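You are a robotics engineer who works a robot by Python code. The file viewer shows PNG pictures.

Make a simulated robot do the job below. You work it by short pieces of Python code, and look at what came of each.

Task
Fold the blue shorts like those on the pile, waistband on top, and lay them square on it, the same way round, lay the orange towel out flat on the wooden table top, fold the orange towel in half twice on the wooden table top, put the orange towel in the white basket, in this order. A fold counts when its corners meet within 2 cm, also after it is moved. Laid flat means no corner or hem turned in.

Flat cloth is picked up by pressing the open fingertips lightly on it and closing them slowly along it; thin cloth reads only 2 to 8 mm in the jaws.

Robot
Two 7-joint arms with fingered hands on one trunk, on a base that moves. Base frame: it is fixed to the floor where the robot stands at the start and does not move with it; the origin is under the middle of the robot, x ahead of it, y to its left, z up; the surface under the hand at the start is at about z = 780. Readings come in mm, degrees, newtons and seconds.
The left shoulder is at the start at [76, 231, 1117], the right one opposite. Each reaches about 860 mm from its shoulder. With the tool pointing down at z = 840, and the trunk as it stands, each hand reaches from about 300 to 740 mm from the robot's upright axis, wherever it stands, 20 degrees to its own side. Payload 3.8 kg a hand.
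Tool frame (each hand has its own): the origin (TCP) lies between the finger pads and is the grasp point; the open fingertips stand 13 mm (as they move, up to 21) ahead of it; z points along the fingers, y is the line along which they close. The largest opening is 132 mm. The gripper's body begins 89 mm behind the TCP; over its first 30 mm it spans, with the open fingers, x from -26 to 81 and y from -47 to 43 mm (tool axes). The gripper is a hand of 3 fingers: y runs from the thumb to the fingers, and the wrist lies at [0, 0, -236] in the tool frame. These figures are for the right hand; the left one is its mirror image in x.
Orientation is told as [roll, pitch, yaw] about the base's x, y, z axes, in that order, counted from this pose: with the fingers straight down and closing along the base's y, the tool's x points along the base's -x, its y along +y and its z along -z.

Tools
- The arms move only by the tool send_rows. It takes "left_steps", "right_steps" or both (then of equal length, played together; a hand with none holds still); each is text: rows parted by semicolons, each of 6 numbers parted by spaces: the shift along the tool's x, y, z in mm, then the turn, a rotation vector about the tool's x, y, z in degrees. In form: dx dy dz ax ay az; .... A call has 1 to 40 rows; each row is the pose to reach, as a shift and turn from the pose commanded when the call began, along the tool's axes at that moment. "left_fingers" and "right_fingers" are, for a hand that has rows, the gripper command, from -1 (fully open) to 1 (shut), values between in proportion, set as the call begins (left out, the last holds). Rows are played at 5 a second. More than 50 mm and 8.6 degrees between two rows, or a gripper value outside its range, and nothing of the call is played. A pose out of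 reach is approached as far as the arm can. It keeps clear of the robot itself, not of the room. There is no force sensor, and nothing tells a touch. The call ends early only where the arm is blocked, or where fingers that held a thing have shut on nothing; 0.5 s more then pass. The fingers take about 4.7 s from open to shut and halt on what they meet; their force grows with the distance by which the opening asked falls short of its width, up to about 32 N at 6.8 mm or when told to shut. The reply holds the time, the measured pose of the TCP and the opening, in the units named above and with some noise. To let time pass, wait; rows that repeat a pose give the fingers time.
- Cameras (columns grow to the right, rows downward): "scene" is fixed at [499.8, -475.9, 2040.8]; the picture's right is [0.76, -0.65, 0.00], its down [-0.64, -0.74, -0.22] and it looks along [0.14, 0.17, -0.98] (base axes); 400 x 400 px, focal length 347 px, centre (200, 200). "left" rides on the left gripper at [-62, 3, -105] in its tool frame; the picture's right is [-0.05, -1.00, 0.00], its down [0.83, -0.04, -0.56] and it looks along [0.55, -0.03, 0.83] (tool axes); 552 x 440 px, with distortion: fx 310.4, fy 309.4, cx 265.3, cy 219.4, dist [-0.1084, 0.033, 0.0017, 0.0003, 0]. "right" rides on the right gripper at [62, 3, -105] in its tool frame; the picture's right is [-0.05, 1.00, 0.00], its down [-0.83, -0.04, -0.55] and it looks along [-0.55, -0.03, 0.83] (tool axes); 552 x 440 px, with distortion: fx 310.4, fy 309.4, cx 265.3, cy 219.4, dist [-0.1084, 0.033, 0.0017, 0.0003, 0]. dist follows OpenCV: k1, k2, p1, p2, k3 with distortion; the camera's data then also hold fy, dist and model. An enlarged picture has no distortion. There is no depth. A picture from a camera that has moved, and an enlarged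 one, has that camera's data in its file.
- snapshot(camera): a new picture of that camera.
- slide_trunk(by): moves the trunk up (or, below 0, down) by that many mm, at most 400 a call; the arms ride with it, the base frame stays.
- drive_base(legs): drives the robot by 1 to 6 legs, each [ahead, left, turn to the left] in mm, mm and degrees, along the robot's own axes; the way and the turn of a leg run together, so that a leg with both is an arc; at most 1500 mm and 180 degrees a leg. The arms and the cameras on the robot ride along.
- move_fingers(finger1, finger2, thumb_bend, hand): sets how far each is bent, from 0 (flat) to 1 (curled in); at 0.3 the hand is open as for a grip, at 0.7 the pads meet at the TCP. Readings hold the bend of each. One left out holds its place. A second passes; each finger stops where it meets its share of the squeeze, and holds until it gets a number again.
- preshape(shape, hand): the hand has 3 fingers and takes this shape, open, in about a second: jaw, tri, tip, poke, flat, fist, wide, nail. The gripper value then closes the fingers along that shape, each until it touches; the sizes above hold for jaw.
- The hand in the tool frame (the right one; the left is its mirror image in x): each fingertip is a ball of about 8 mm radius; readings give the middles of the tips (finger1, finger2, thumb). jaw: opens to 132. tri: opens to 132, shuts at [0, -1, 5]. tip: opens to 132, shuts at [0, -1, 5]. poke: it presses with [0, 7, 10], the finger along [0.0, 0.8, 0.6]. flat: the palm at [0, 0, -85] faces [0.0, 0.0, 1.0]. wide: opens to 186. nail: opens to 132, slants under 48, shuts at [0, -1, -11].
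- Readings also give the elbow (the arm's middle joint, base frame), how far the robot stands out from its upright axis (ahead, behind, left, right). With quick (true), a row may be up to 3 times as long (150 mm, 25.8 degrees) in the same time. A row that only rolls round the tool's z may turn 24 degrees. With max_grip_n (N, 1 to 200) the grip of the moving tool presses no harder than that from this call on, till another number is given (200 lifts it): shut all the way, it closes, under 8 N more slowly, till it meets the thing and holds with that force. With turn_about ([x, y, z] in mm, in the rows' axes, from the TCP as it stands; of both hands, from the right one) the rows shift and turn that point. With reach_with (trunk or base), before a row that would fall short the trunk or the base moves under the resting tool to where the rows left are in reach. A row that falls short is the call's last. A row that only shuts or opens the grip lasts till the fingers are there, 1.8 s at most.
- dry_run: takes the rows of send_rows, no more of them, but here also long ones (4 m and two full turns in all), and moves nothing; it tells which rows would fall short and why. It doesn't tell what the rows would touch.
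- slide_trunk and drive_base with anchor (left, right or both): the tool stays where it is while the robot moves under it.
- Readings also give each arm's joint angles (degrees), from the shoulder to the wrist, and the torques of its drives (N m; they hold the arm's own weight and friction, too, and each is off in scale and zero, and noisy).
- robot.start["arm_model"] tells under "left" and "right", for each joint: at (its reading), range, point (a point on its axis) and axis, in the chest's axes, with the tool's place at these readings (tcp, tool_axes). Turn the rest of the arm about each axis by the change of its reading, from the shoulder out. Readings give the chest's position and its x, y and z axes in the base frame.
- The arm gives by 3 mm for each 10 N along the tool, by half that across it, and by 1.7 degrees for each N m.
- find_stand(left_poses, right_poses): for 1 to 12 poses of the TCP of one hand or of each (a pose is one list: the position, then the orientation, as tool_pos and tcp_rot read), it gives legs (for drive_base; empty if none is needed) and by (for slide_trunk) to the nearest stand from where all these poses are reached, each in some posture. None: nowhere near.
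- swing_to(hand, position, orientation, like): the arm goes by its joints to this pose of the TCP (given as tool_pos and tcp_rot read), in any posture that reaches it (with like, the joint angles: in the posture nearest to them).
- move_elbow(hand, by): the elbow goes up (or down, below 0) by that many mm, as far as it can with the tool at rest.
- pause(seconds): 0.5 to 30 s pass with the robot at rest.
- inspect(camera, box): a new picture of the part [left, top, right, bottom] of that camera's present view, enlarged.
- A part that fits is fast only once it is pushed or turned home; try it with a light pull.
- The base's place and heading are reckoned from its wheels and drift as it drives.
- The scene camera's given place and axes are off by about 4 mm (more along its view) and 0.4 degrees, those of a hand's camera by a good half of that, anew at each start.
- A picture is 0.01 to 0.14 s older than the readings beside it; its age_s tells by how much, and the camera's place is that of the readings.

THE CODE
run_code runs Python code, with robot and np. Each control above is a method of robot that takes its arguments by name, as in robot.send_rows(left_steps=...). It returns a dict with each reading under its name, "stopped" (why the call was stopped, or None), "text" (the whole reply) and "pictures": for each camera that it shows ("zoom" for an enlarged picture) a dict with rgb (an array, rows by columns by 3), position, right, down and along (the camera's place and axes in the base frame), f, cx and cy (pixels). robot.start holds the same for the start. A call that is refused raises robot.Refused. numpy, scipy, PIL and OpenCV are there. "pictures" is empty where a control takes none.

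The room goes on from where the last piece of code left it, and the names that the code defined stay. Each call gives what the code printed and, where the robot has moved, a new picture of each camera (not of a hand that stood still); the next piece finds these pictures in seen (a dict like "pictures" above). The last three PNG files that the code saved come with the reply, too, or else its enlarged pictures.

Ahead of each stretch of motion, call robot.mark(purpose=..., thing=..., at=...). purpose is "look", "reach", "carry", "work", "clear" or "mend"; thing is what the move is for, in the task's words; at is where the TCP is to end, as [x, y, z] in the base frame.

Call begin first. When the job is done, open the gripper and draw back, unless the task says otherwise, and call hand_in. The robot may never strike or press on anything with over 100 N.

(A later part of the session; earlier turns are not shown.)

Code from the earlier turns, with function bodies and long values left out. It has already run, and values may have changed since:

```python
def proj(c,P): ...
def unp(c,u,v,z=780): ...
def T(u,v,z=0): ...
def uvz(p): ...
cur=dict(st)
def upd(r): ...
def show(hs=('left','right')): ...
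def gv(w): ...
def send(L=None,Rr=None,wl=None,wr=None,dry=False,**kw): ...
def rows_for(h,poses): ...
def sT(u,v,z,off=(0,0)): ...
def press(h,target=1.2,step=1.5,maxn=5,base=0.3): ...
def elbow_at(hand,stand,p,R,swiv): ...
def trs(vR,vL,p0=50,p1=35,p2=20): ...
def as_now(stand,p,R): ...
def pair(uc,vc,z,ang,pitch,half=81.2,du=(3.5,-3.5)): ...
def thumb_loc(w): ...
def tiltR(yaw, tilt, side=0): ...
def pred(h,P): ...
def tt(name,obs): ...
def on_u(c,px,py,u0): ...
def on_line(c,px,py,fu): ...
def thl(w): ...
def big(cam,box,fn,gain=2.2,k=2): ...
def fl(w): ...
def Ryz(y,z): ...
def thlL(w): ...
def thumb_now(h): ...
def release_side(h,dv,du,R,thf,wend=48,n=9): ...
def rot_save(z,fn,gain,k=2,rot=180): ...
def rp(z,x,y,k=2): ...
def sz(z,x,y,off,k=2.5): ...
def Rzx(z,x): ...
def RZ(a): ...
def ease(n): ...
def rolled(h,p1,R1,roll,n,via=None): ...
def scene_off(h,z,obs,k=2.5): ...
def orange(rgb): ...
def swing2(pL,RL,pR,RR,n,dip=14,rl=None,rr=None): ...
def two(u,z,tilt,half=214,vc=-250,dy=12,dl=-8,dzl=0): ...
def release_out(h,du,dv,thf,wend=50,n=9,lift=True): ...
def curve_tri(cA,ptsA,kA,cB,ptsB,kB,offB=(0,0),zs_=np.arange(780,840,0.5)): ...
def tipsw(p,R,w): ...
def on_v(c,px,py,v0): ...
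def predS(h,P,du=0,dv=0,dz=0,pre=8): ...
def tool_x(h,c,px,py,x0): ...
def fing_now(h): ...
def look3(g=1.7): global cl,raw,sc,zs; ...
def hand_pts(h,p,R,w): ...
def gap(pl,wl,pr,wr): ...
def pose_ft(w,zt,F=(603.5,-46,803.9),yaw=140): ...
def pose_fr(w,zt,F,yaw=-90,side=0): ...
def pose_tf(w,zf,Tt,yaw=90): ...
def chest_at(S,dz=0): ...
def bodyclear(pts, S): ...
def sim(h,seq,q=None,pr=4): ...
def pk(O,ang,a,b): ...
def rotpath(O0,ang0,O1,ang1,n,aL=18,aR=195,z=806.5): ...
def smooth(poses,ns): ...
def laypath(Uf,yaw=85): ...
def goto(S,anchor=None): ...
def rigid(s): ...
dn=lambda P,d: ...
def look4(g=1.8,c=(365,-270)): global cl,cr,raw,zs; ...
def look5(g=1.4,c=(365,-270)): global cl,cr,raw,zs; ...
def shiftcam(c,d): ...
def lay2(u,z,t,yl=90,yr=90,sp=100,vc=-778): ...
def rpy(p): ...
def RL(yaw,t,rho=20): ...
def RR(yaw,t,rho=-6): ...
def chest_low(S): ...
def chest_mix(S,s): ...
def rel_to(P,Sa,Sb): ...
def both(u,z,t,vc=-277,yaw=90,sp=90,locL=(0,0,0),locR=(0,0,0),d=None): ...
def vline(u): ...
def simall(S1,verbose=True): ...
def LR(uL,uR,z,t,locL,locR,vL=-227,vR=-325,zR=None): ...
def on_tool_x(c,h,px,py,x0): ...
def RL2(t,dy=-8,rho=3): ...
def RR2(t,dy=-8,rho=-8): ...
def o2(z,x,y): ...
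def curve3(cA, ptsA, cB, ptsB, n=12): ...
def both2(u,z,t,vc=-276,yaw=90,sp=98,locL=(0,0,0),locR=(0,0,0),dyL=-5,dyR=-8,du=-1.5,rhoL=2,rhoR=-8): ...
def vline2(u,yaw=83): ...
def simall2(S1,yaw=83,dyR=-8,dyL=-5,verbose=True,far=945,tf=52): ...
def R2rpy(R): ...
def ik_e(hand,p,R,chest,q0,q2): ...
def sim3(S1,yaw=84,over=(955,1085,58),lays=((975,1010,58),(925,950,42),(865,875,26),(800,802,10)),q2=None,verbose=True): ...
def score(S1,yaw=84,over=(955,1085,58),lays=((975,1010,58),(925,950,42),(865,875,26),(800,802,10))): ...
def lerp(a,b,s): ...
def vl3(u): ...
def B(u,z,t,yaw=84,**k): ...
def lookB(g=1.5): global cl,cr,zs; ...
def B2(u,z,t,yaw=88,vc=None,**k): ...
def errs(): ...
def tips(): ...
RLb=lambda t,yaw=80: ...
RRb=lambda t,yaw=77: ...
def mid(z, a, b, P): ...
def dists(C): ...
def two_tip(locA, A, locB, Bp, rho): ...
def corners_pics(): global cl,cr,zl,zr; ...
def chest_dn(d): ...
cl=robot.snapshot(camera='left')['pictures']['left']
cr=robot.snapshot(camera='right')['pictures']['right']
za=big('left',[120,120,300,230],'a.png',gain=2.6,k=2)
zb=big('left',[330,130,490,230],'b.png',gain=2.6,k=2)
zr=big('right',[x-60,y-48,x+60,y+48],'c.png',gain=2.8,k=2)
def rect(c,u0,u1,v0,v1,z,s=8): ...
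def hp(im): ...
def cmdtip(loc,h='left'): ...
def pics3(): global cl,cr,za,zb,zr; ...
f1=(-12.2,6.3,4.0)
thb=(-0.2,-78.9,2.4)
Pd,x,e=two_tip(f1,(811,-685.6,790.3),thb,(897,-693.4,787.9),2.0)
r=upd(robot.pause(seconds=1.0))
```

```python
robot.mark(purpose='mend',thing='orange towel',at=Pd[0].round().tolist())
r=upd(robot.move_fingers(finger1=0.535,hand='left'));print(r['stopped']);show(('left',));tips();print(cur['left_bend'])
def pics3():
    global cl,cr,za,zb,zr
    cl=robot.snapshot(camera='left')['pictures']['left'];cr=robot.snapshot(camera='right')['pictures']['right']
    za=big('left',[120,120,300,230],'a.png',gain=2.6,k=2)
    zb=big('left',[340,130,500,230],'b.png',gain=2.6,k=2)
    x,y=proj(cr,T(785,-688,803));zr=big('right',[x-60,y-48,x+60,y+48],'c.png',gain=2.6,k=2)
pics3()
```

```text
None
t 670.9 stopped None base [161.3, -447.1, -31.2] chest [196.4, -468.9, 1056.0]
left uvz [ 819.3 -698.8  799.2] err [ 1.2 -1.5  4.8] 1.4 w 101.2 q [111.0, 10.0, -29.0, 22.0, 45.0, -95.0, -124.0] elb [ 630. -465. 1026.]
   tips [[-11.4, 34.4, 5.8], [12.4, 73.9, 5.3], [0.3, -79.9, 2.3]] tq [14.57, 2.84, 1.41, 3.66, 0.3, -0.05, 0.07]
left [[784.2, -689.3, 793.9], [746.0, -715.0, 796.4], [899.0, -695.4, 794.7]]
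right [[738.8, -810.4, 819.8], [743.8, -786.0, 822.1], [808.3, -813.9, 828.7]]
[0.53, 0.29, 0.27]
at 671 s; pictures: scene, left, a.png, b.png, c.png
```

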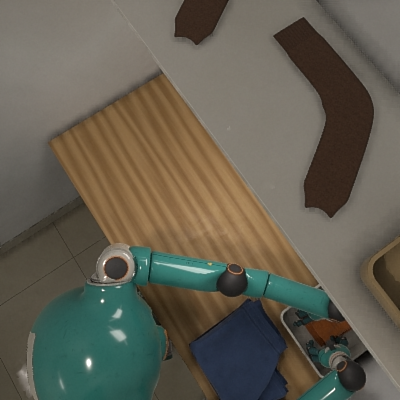

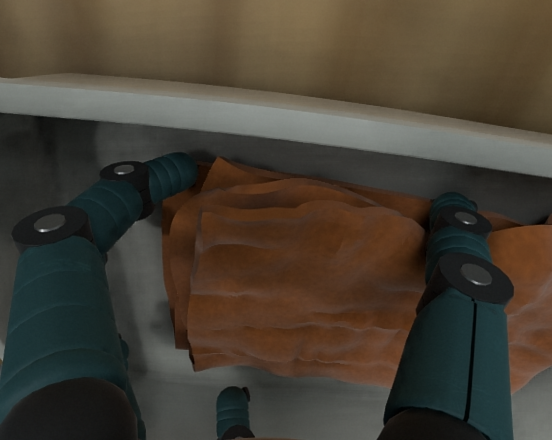

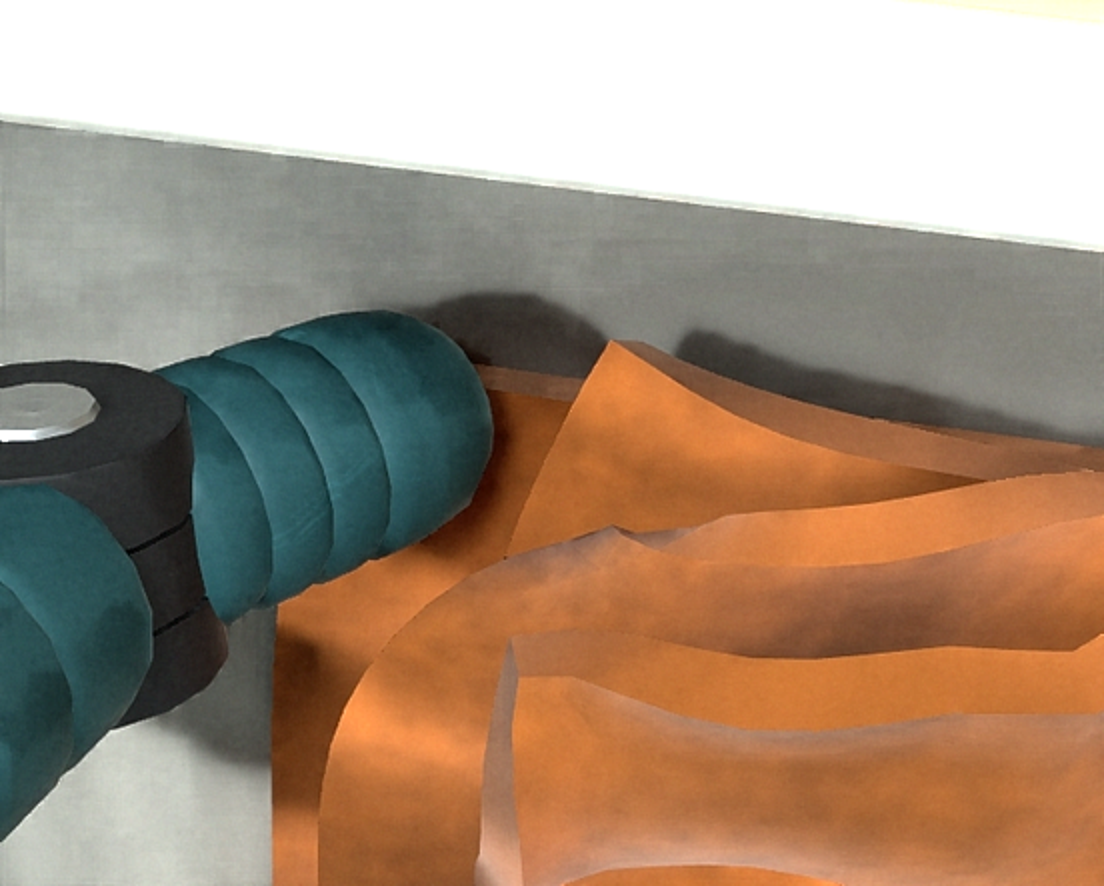

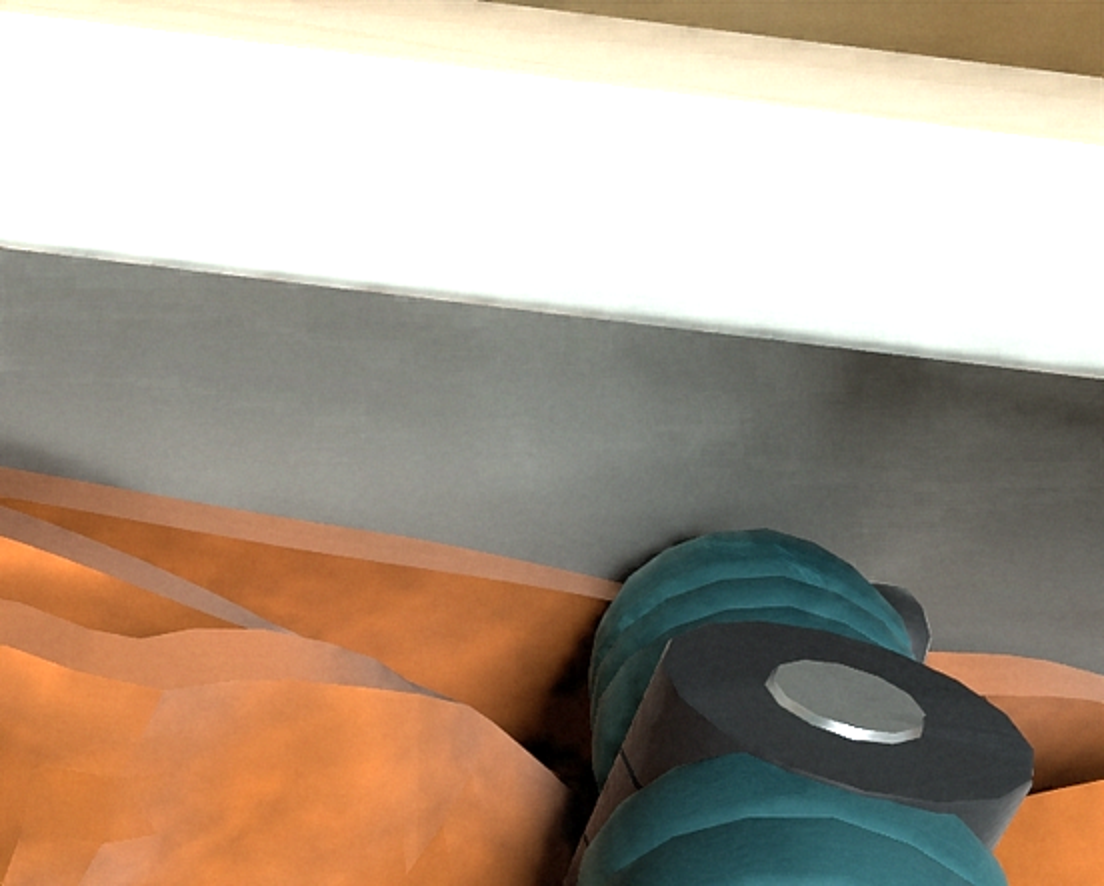

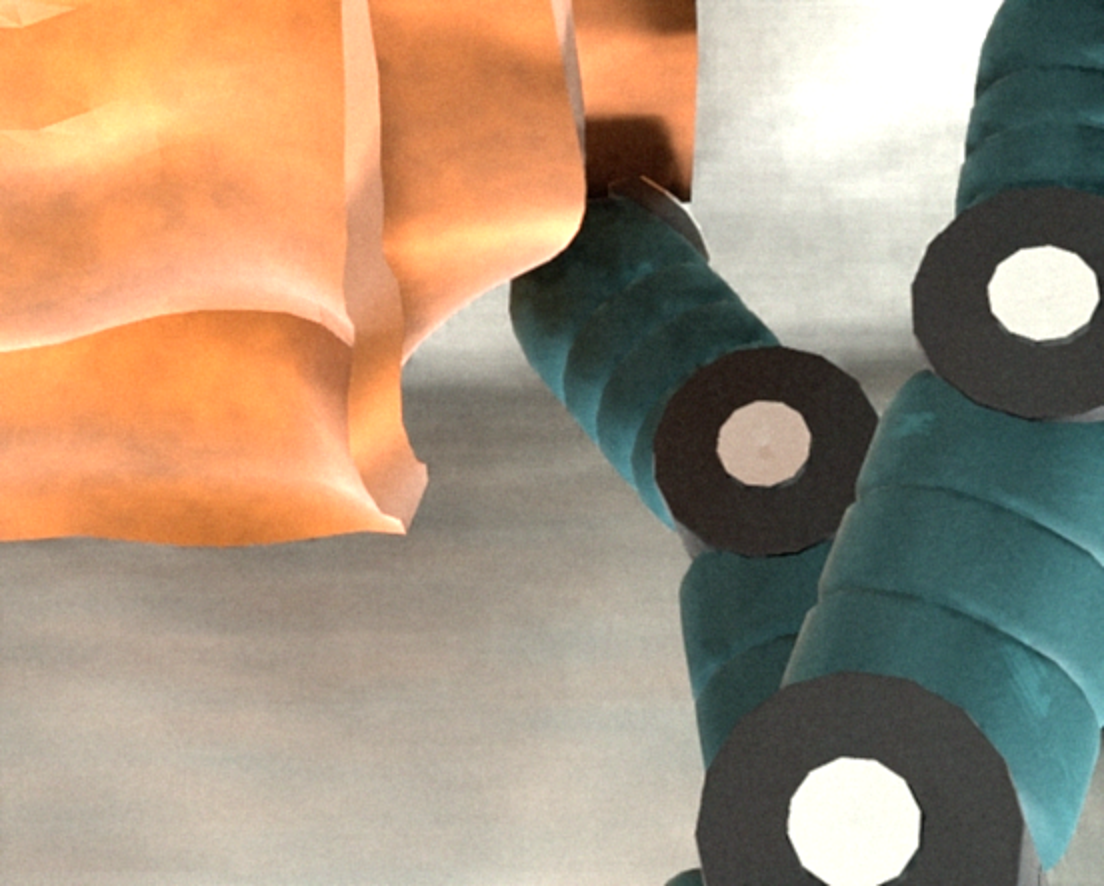

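```python
for z in (789,791,794):print('L2',z,[uvz(unp(za,x/2,y/2,z)).round(1).tolist() for x,y in [(612,340),(560,432),(508,555),(720,412),(850,462)]])
for z in (782,784,786):print('L1',z,uvz(unp(zr,691/2,203/2,z)).round(1))
print('L1 edge',[uvz(unp(za,x/2,y/2,782)).round(1).tolist() for x,y in [(480,364),(583,379),(890,420)]],'hem',[uvz(unp(za,x/2,y/2,786.5)).round(1).tolist() for x,y in [(277,610),(272,800)]])
tt('L4',[o2(za,514,660),o2(zr,412,527)])
curve3(za,[(345,700),(400,628),(470,578),(510,556),(612,527)],zr,[(584,130),(585,205),(575,238),(545,263),(510,280),(450,315),(403,362)])
z2=big('left',[155,150,265,240],'a.png',gain=3,k=2)
```

```text
L2 789 [[798.3, -685.8, 789.0], [794.8, -693.0, 789.0], [791.1, -703.2, 789.0], [805.6, -690.2, 789.0], [814.6, -693.0, 789.0]]
L2 791 [[798.6, -684.9, 791.0], [795.2, -691.9, 791.0], [791.5, -701.9, 791.0], [805.7, -689.2, 791.0], [814.6, -691.9, 791.0]]
L2 794 [[799.0, -683.5, 794.0], [795.7, -690.3, 794.0], [792.2, -700.0, 794.0], [806.0, -687.7, 794.0], [814.6, -690.3, 794.0]]
L1 782 [ 773.4 -688.6  782. ]
L1 784 [ 773.  -691.3  784. ]
L1 786 [ 772.5 -693.9  786. ]
L1 edge [[788.0, -692.0, 782.0], [795.2, -692.3, 782.0], [817.1, -693.0, 782.0]] hem [[773.2, -711.6, 786.5], [771.1, -730.0, 786.5]]
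L4 [ 795.4 -694.5  813.7] [1.2 1.2]
(345, 700) [([779.0, -714.0, 793.0], [584.0, 130.0], np.float64(1.3)), ([783.0, -708.0, 801.0], [530.0, 270.0], np.float64(0.0))]
(400, 628) [([781.0, -710.0, 789.0], [584.0, 130.0], np.float64(2.5)), ([786.0, -703.0, 799.0], [500.0, 286.0], np.float64(0.0))]
(470, 578) [([790.0, -699.0, 798.0], [455.0, 312.0], np.float64(0.1))]
(510, 556) [([793.0, -697.0, 799.0], [426.0, 338.0], np.float64(0.1))]
(612, 527) [([798.0, -694.0, 799.0], [403.0, 362.0], np.float64(1.9))]
at 671 s; pictures: a.png
```

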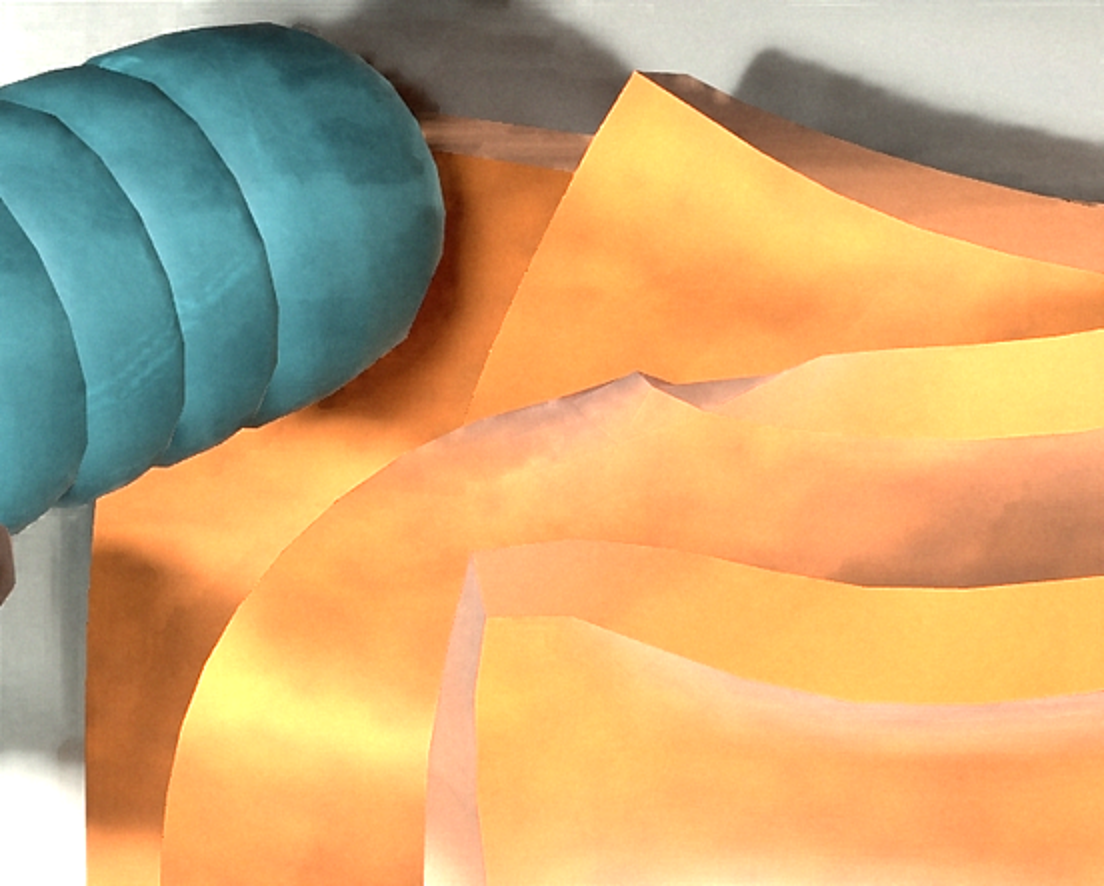

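```python
f1=(-11.8,34.4,5.2);thb=(0.1,-79.7,2.6)
Pa,x,e=two_tip(f1,(784,-686.5,798.0),thb,(897.5,-694.0,796.0),2.0);print(x,e)
Pb,x,e=two_tip(f1,(784,-682.5,806.5),thb,(897.5,-692.5,804.5),1.0);print(x,e)
r=robot.dry_run(left_steps=rows_for('left',[Pa,Pb]));print(r['text'].split('\n')[0][:200])
if 'every row is in reach' in r['text']:
    robot.mark(purpose='mend',thing='orange towel',at=Pb[0].round().tolist())
    r=send(L=[Pa,Pb]);show(('left',));tips();print(cur['left_bend'])
    pics3()
```

```text
[92.12373042 -2.52568786] [ 0.9809332  -0.0648194  -0.01728572]
[90.89471589 -2.42043347] [ 0.78793036 -0.06942114 -0.01388466]
every row is in reach
t 671.8 stopped None base [161.3, -447.2, -31.2] chest [197.2, -469.3, 1055.9]
left uvz [ 818.2 -693.6  810.3] err [-0.6  0.  -0.1] 0.3 w 97.9 q [113.0, 10.0, -29.0, 21.0, 46.0, -97.0, -126.0] elb [ 630. -466. 1034.]
   tips [[-12.3, 36.1, 5.2], [12.4, 73.9, 5.3], [-0.4, -76.8, 4.4]] tq [19.84, 3.69, 1.56, 5.03, 0.09, -0.06, 0.07]
left [[781.7, -682.0, 806.3], [744.4, -707.4, 808.0], [894.7, -692.0, 802.9]]
right [[739.1, -810.7, 819.8], [744.1, -786.3, 822.1], [808.6, -814.1, 828.7]]
[0.53, 0.29, 0.3]
at 672 s; pictures: scene, left, a.png, b.png, c.png
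```

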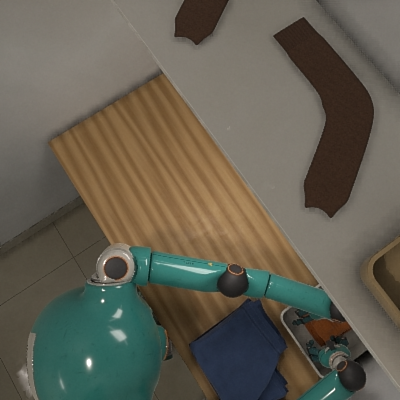

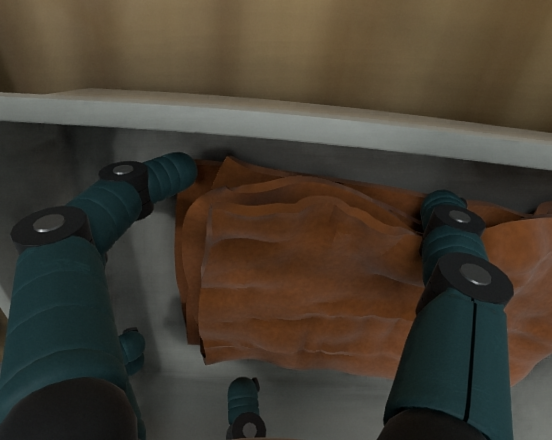

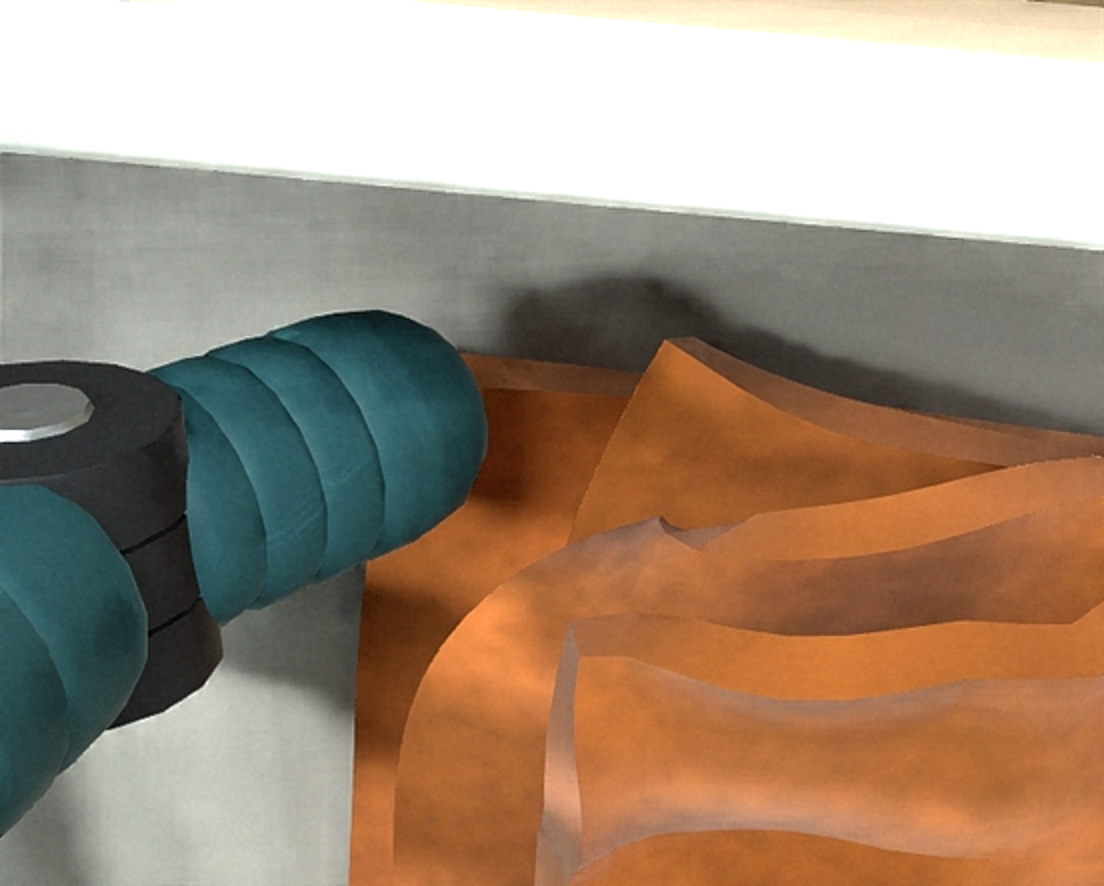

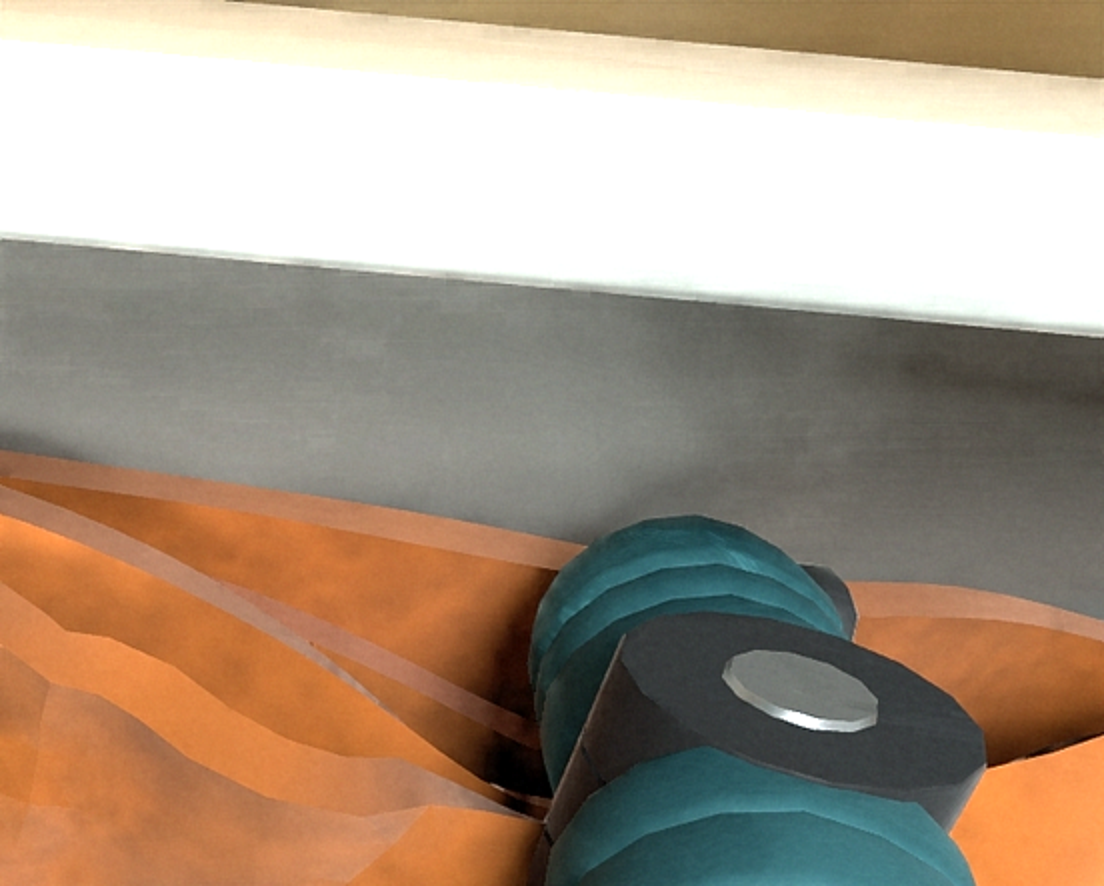

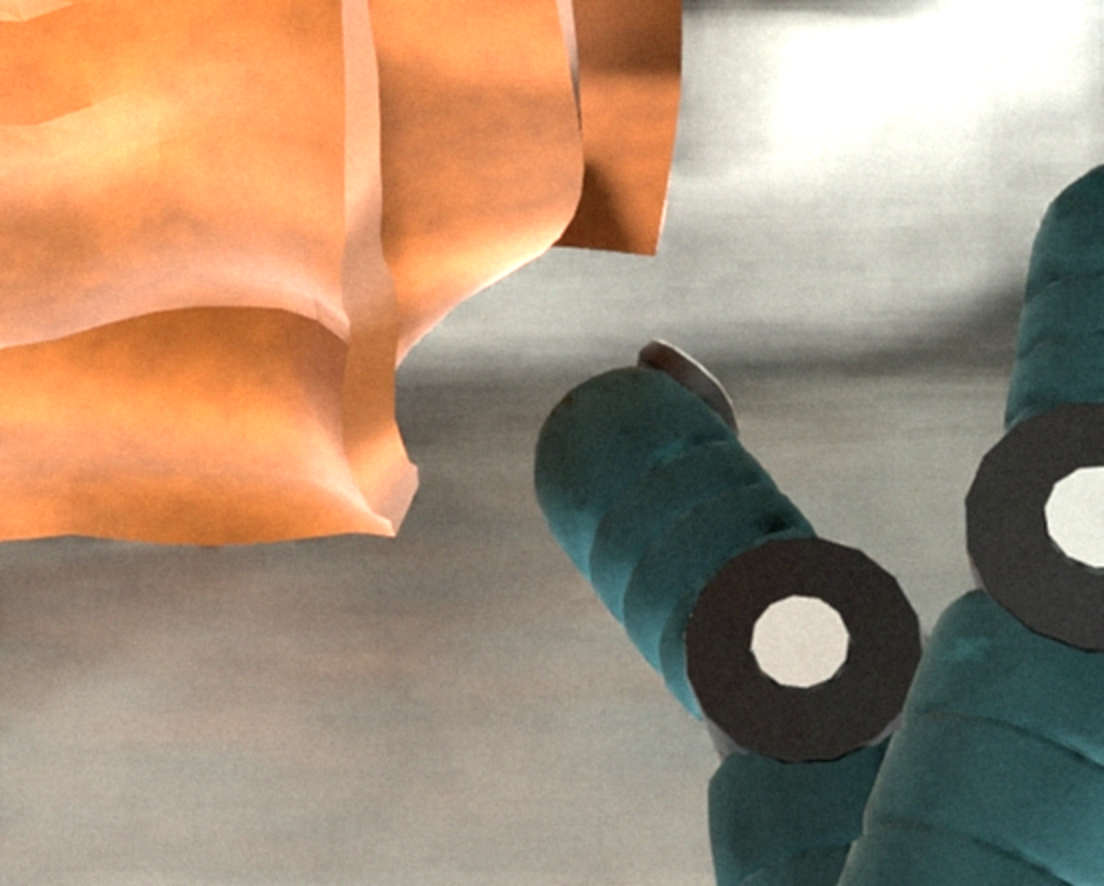

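```python
for z in (789,791,794):print('L2',z,[uvz(unp(za,x/2,y/2,z)).round(1).tolist() for x,y in [(666,340),(615,430),(567,545),(770,407),(890,450)]])
for z in (782,784,786,788):print('L1',z,uvz(unp(zr,657/2,255/2,z)).round(1))
print('L1 edge',[uvz(unp(za,x/2,y/2,782)).round(1).tolist() for x,y in [(460,351),(642,374),(890,406)]],'hem',[uvz(unp(za,x/2,y/2,786.5)).round(1).tolist() for x,y in [(366,565),(352,800)]])
tt('L4',[o2(za,574,640),o2(zr,400,528)])
print('L3 edge',[[uvz(unp(za,x/2,y/2,z)).round(1).tolist() for x,y in [(570,545),(658,517),(755,515),(880,497)]] for z in (799,)])
print('L1 edge top',[uvz(unp(zb,x/2,y/2,786.5)).round(1).tolist() for x,y in [(200,505),(400,538),(550,568)]])
print('L2 edge top',[uvz(unp(zb,x/2,y/2,791)).round(1).tolist() for x,y in [(300,642),(420,697),(535,748)]])
```

```text
L2 789 [[799.6, -684.3, 789.0], [795.7, -691.8, 789.0], [791.8, -701.9, 789.0], [807.2, -688.9, 789.0], [816.3, -691.6, 789.0]]
L2 791 [[799.9, -683.4, 791.0], [796.1, -690.8, 791.0], [792.2, -700.8, 791.0], [807.4, -688.0, 791.0], [816.3, -690.6, 791.0]]
L2 794 [[800.3, -682.1, 794.0], [796.6, -689.3, 794.0], [792.9, -699.1, 794.0], [807.6, -686.6, 794.0], [816.3, -689.2, 794.0]]
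L1 782 [ 777.3 -681.   782. ]
L1 784 [ 776.9 -683.8  784. ]
L1 786 [ 776.4 -686.5  786. ]
L1 788 [ 775.9 -689.3  788. ]
L1 edge [[782.7, -689.6, 782.0], [796.7, -690.3, 782.0], [816.0, -691.3, 782.0]] hem [[775.1, -706.7, 786.5], [771.6, -730.7, 786.5]]
L4 [ 796.1 -694.2  814. ] [1.1 1.1]
L3 edge [[[794.1, -696.1, 799.0], [800.4, -693.3, 799.0], [807.2, -692.5, 799.0], [815.9, -690.3, 799.0]]]
L1 edge top [[865.7, -694.8, 786.5], [880.7, -696.2, 786.5], [892.3, -697.6, 786.5]]
L2 edge top [[874.1, -702.9, 791.0], [884.2, -706.8, 791.0], [894.1, -710.5, 791.0]]
at 672 s; pictures: none, as the robot has not moved
```

```python
robot.mark(purpose='mend',thing='orange towel',at=T(818,-698,798).round().tolist())
r=upd(robot.move_fingers(finger1=0.665,hand='left'));print(cur['left_fingertips'],cur['left_bend']);tips()
f1=(-11.9,14.5,4.8);thb=(-0.2,-77.5,3.5)
Pa,x,e=two_tip(f1,(804.3,-683.0,803.5),thb,(896.5,-693.0,802.0),1.5);print(x,e)
Pb,x,e=two_tip(f1,(804.3,-685.7,802.5),thb,(896.5,-694.0,800.5),1.8);print(x,e)
Pc,x,e=two_tip(f1,(804.3,-688.2,802.0),thb,(896.5,-694.5,799.5),2.0);print(x,e)
r=robot.dry_run(left_steps=rows_for('left',[Pa,Pb,Pc]));print(r['text'].split('\n')[0][:200])
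if 'every row is in reach' in r['text']:
    r=send(L=[Pa,Pb,Pc]);show(('left',));tips();print(cur['left_bend'])
    pics3()
```

```text
[[-12.3, 19.7, 6.1], [12.4, 73.9, 5.3], [0.3, -75.7, 4.4]] [0.62, 0.29, 0.3]
left [[798.1, -681.7, 805.1], [744.4, -707.3, 808.3], [893.7, -692.6, 803.3]]
right [[739.1, -810.7, 819.6], [744.1, -786.3, 821.9], [808.6, -814.1, 828.5]]
[91.03407404 -1.93401611] [-2.73289589e-03  2.96409616e-04  4.44545708e-05]
[92.07558101 -2.28552479] [ 0.15499299 -0.01395273 -0.00336221]
[93.30794273 -2.62524446] [ 0.30048685 -0.02053218 -0.00814777]
every row is in reach
t 673.9 stopped None base [161.4, -447.2, -31.2] chest [197.1, -469.4, 1056.0]
left uvz [ 819.2 -698.   806.9] err [-0.5  1.1  0.4] 0.3 w 78.9 q [113.0, 9.0, -29.0, 19.0, 46.0, -95.0, -125.0] elb [ 627. -468. 1036.]
   tips [[-12.2, 15.0, 5.2], [12.4, 73.9, 5.3], [-0.5, -78.4, 3.0]] tq [19.48, 3.62, 1.99, 5.03, 0.08, 0.1, -0.06]
left [[803.2, -686.9, 802.0], [746.0, -715.0, 805.2], [897.2, -692.8, 800.5]]
right [[739.0, -810.8, 819.7], [744.0, -786.4, 822.0], [808.5, -814.2, 828.6]]
[0.66, 0.29, 0.3]
at 674 s; pictures: scene, left, a.png, b.png, c.png
```

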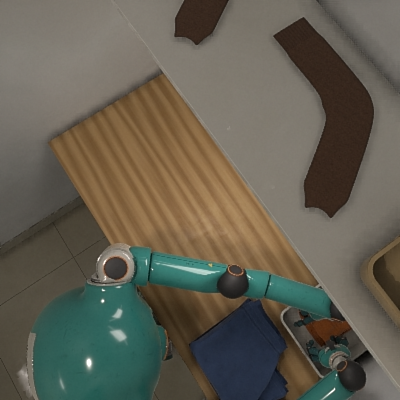

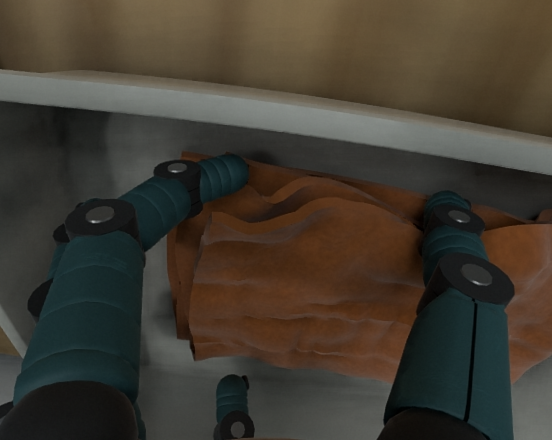

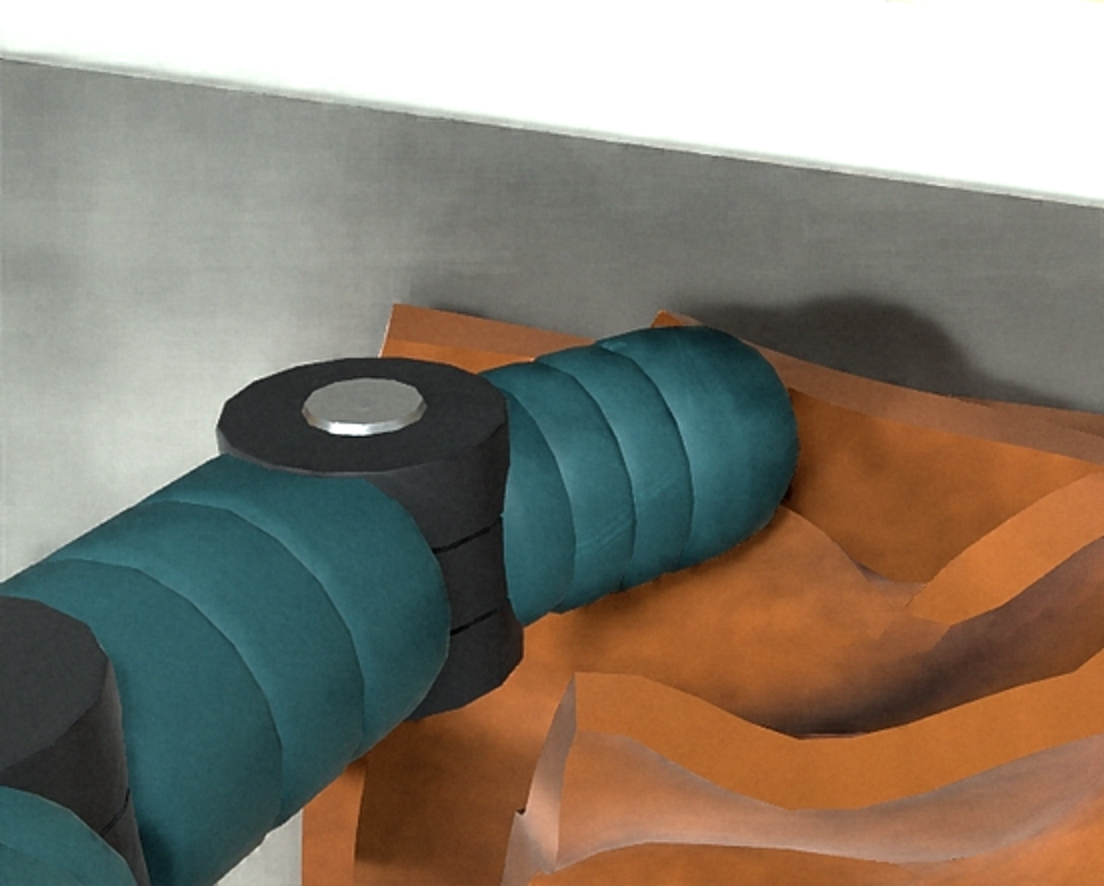

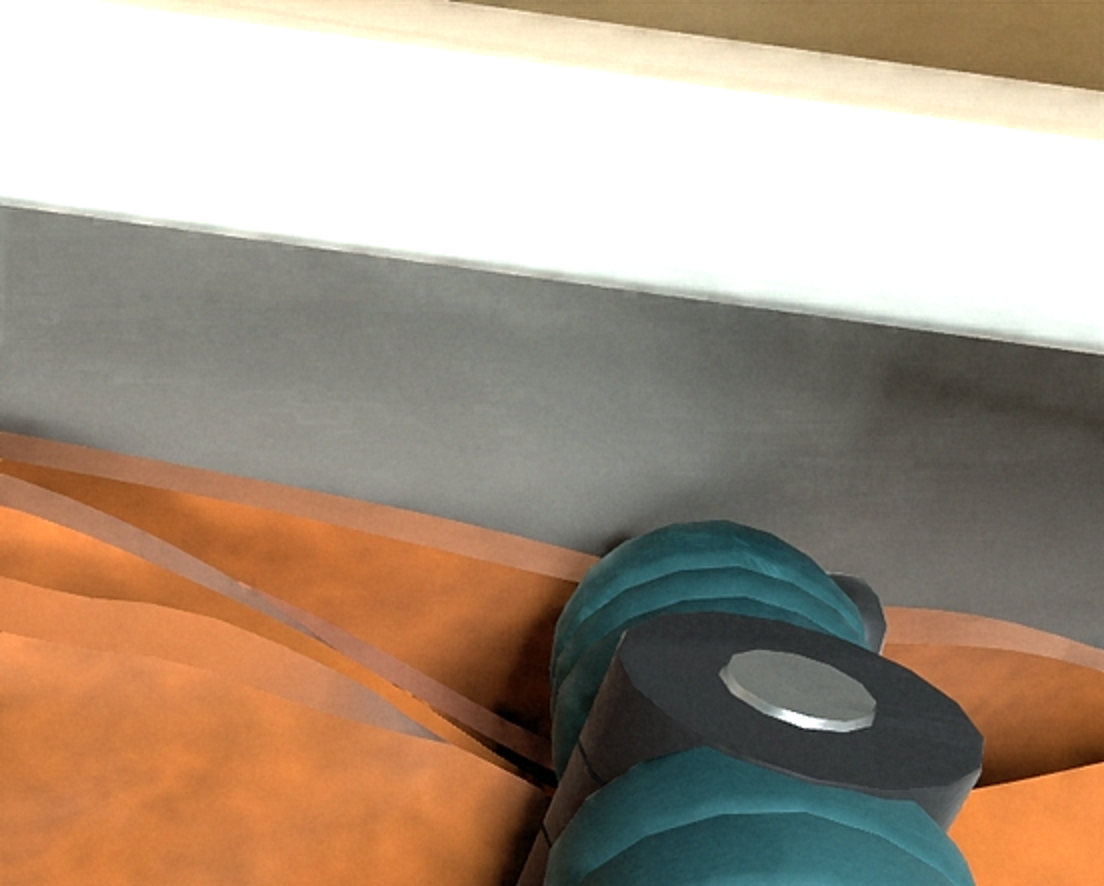

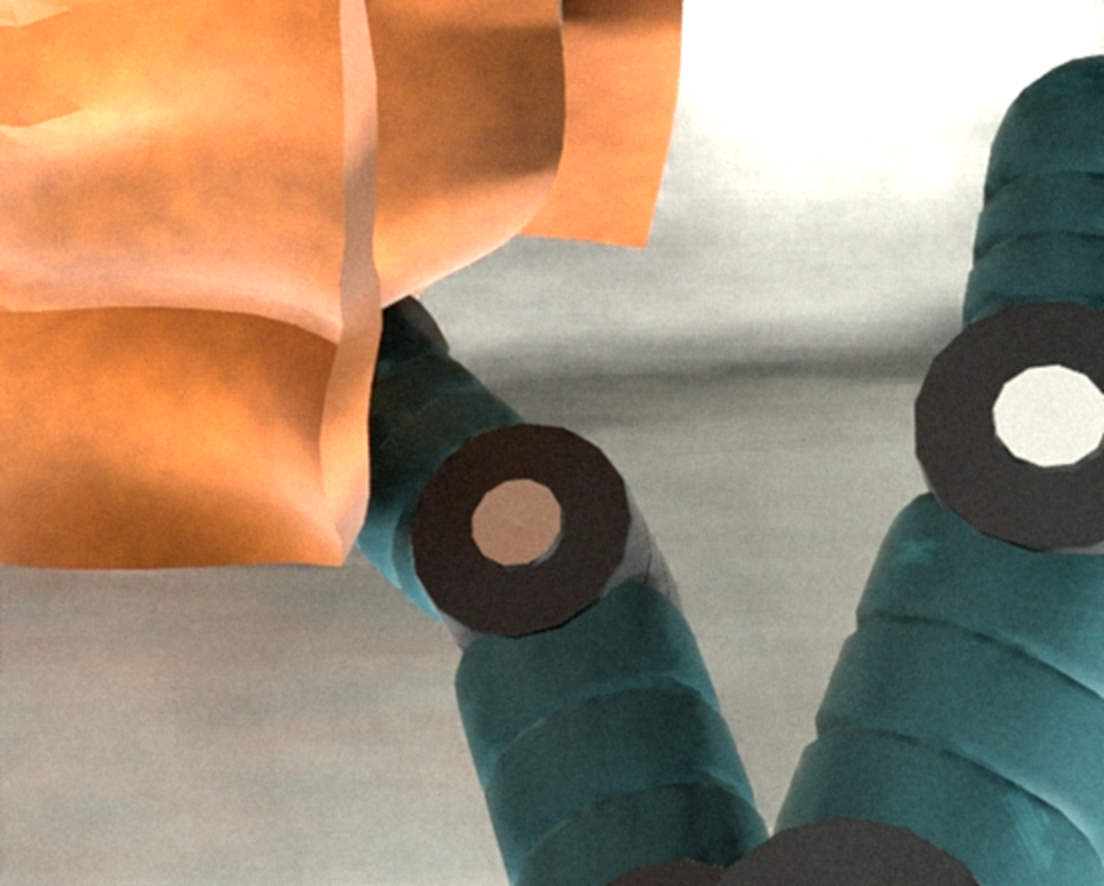

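```python
for z in (789,791,794):print('L2',z,[uvz(unp(za,x/2,y/2,z)).round(1).tolist() for x,y in [(660,311),(790,387),(900,425)]])
for z in (792,795,798):print('L3',z,[uvz(unp(za,x/2,y/2,z)).round(1).tolist() for x,y in [(785,507),(850,560),(915,600)]])
f1=(-12.1,15.0,5.1);thb=(-0.2,-78.4,3.0)
Pa,x,e=two_tip(f1,(804.3,-687.8,798.0),thb,(897.3,-694.5,795.5),2.0);print(x,e)
Pb,x,e=two_tip(f1,(804,-687.2,794.2),thb,(897,-694.2,791.5),2.0);print(x,e)
Pd,x,e=two_tip(f1,(803.5,-686.6,790.8),thb,(896.5,-693.6,788.0),2.0);print(x,e)
r=robot.dry_run(left_steps=rows_for('left',[Pa,Pb,Pd]));print(r['text'].split('\n')[0][:200])
if 'every row is in reach' in r['text']:
    robot.mark(purpose='mend',thing='orange towel',at=Pd[0].round().tolist())
    r=send(L=[Pa,Pb,Pd]);show(('left',));tips();print(cmdtip(f1),cmdtip(thb))
    pics3()
```

```text
L2 789 [[800.0, -686.1, 789.0], [809.5, -690.7, 789.0], [817.6, -692.6, 789.0]]
L2 791 [[800.3, -685.2, 791.0], [809.6, -689.7, 791.0], [817.5, -691.6, 791.0]]
L2 794 [[800.7, -683.9, 794.0], [809.7, -688.2, 794.0], [817.5, -690.1, 794.0]]
L3 792 [[810.0, -698.7, 792.0], [815.1, -702.5, 792.0], [820.3, -705.2, 792.0]]
L3 795 [[810.2, -697.0, 795.0], [815.2, -700.7, 795.0], [820.2, -703.3, 795.0]]
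L3 798 [[810.3, -695.3, 798.0], [815.2, -698.9, 798.0], [820.1, -701.5, 798.0]]
[93.09163542 -3.08994593] [ 0.90124614 -0.06492853 -0.0242258 ]
[92.90823969 -3.21333314] [ 0.87346631 -0.06574485 -0.02535733]
[92.90846878 -3.27520476] [ 0.87050096 -0.0655216  -0.02620856]
every row is in reach
t 675.0 stopped None base [161.3, -447.1, -31.2] chest [196.5, -468.8, 1056.3]
left uvz [ 820.  -699.1  801.3] err [ 0.6 -1.3  5.8] 1.0 w 79.8 q [115.0, 8.0, -28.0, 12.0, 45.0, -92.0, -128.0] elb [ 620. -477. 1046.]
   tips [[-12.2, 15.0, 5.2], [12.4, 73.9, 5.3], [0.1, -79.7, 2.6]] tq [13.93, 2.99, 0.8, 3.82, 0.01, 0.16, 0.07]
left [[804.2, -687.9, 796.2], [746.7, -715.5, 799.4], [899.4, -695.1, 795.5]]
right [[738.3, -810.5, 819.5], [743.3, -786.1, 821.8], [807.8, -813.9, 828.4]]
[ 803.5 -686.6  790.8] [ 897.37050096 -693.6655216   787.97379144]
at 675 s; pictures: scene, left, a.png, b.png, c.png
```

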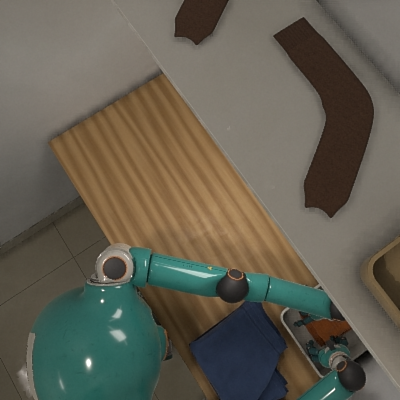

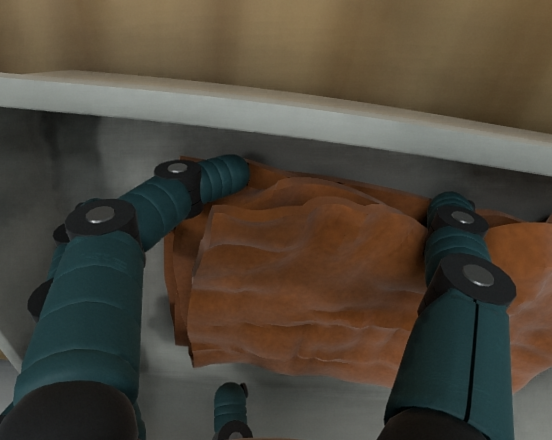

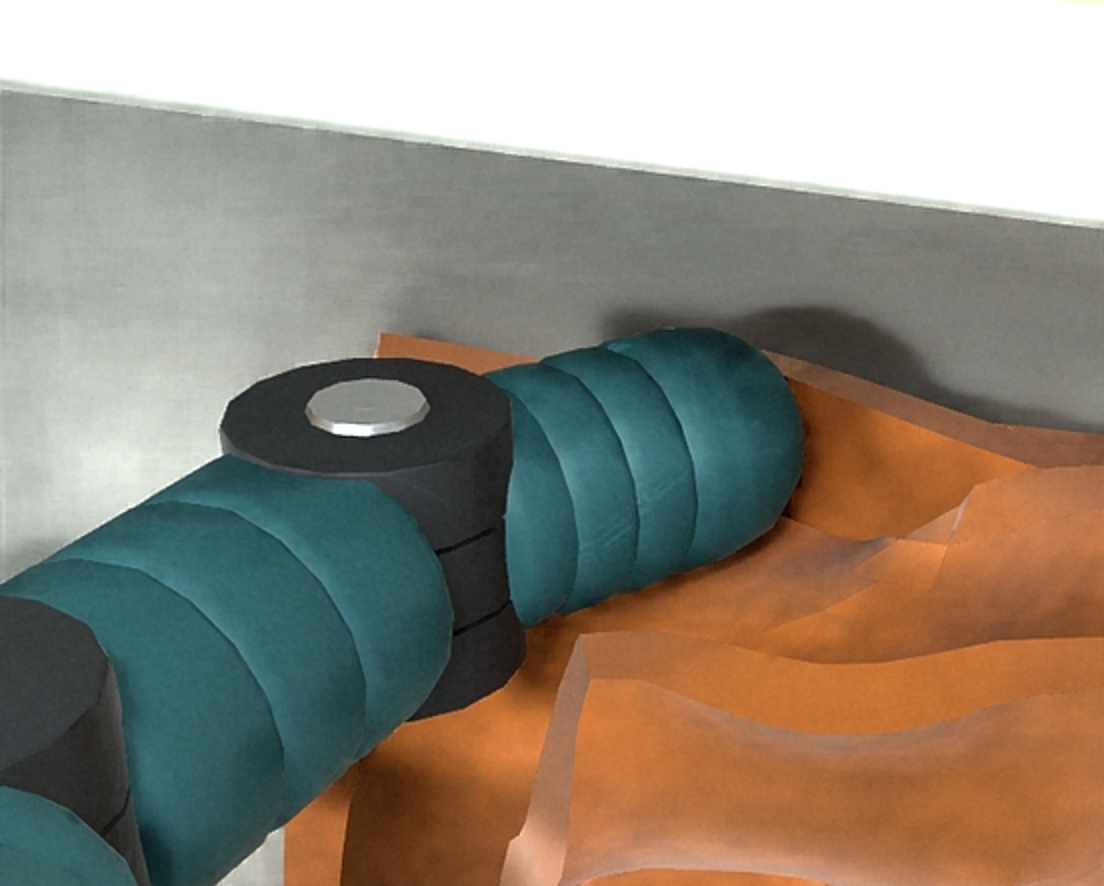

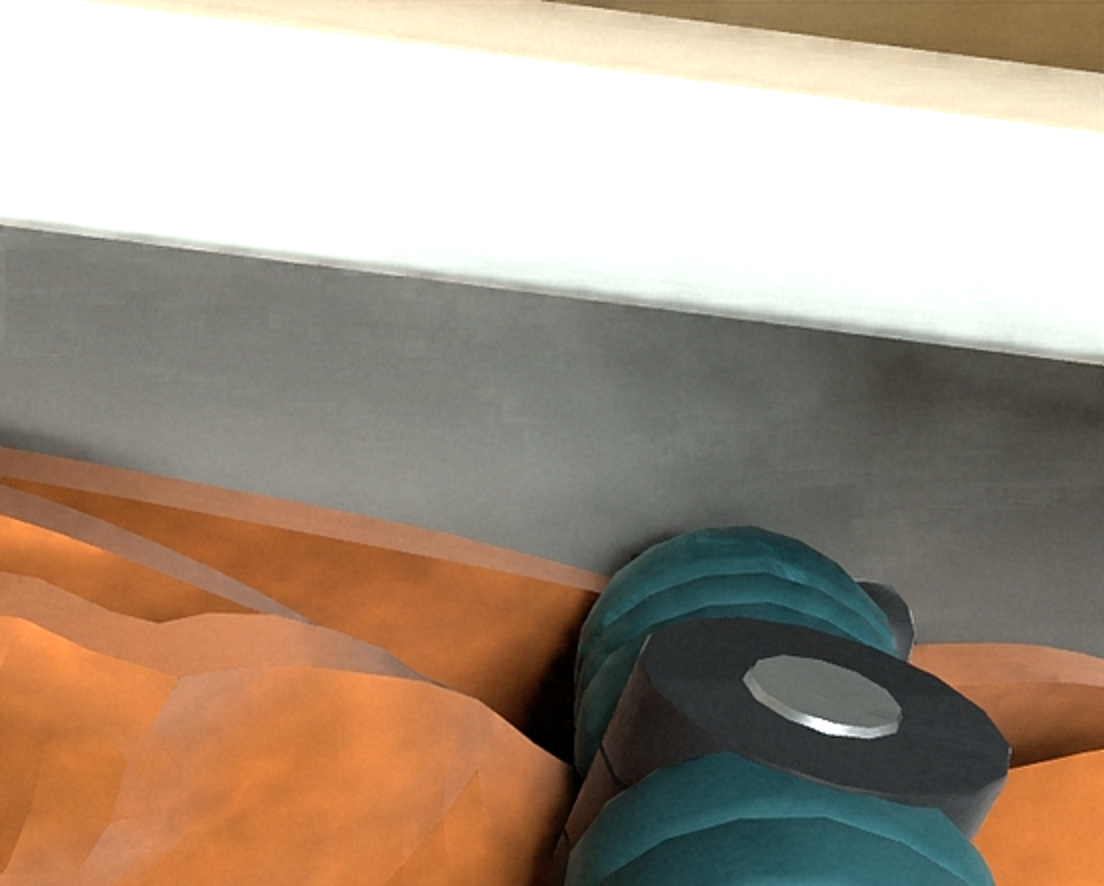

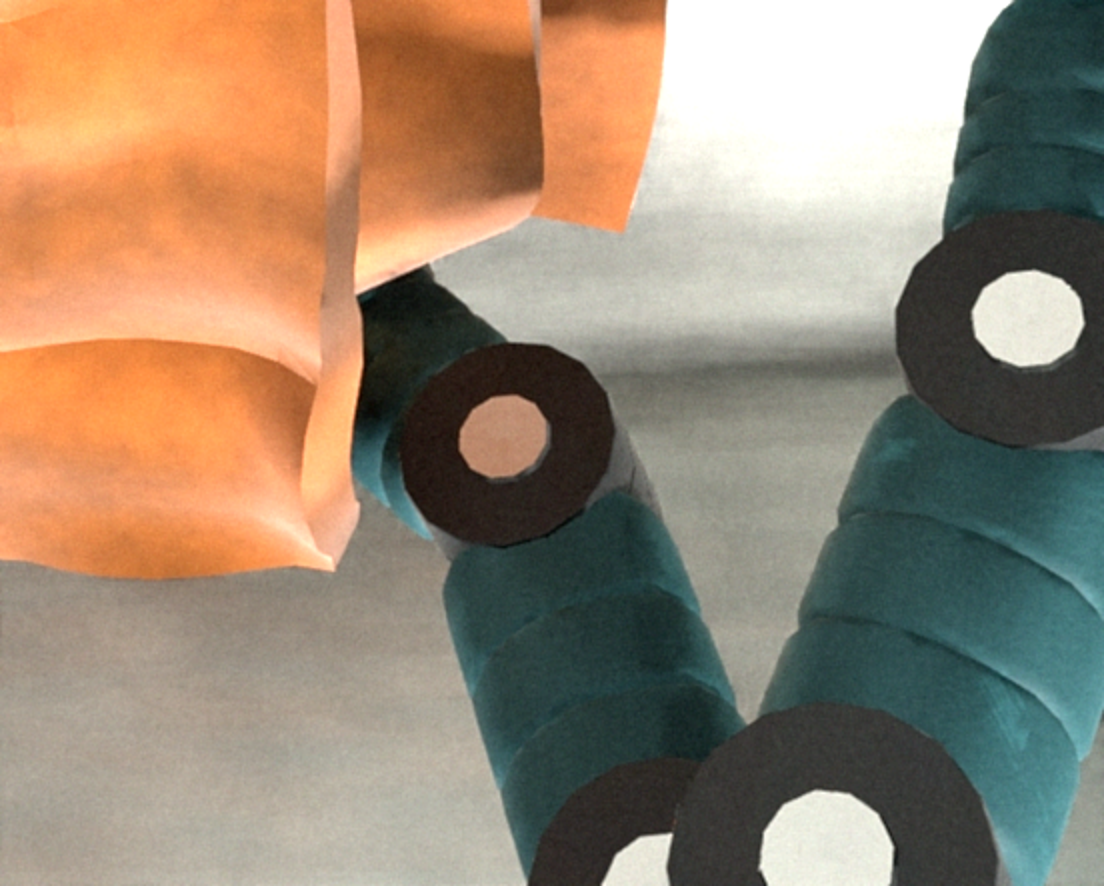

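```python
robot.mark(purpose='mend',thing='orange towel',at=Pd[0].round().tolist())
r=upd(robot.move_fingers(finger1=0.52,hand='left'));print(r['stopped']);show(('left',));tips();print(cur['left_bend'])
pics3()
```

```text
None
t 676.3 stopped None base [161.4, -447.1, -31.2] chest [196.6, -468.8, 1056.3]
left uvz [ 820.6 -699.4  800.7] err [ 1.3 -1.7  5.2] 1.2 w 91.1 q [115.0, 8.0, -28.0, 13.0, 44.0, -92.0, -128.0] elb [ 621. -477. 1045.]
   tips [[-11.7, 25.6, 5.5], [12.4, 73.9, 5.3], [0.1, -79.7, 2.6]] tq [14.24, 2.51, 1.39, 3.4, 0.35, -0.03, 0.1]
left [[794.3, -689.3, 795.7], [747.4, -715.9, 798.6], [900.1, -695.4, 795.2]]
right [[738.5, -810.5, 819.8], [743.5, -786.0, 822.1], [808.0, -813.9, 828.7]]
[0.59, 0.29, 0.3]
at 677 s; pictures: scene, left, a.png, b.png, c.png
```

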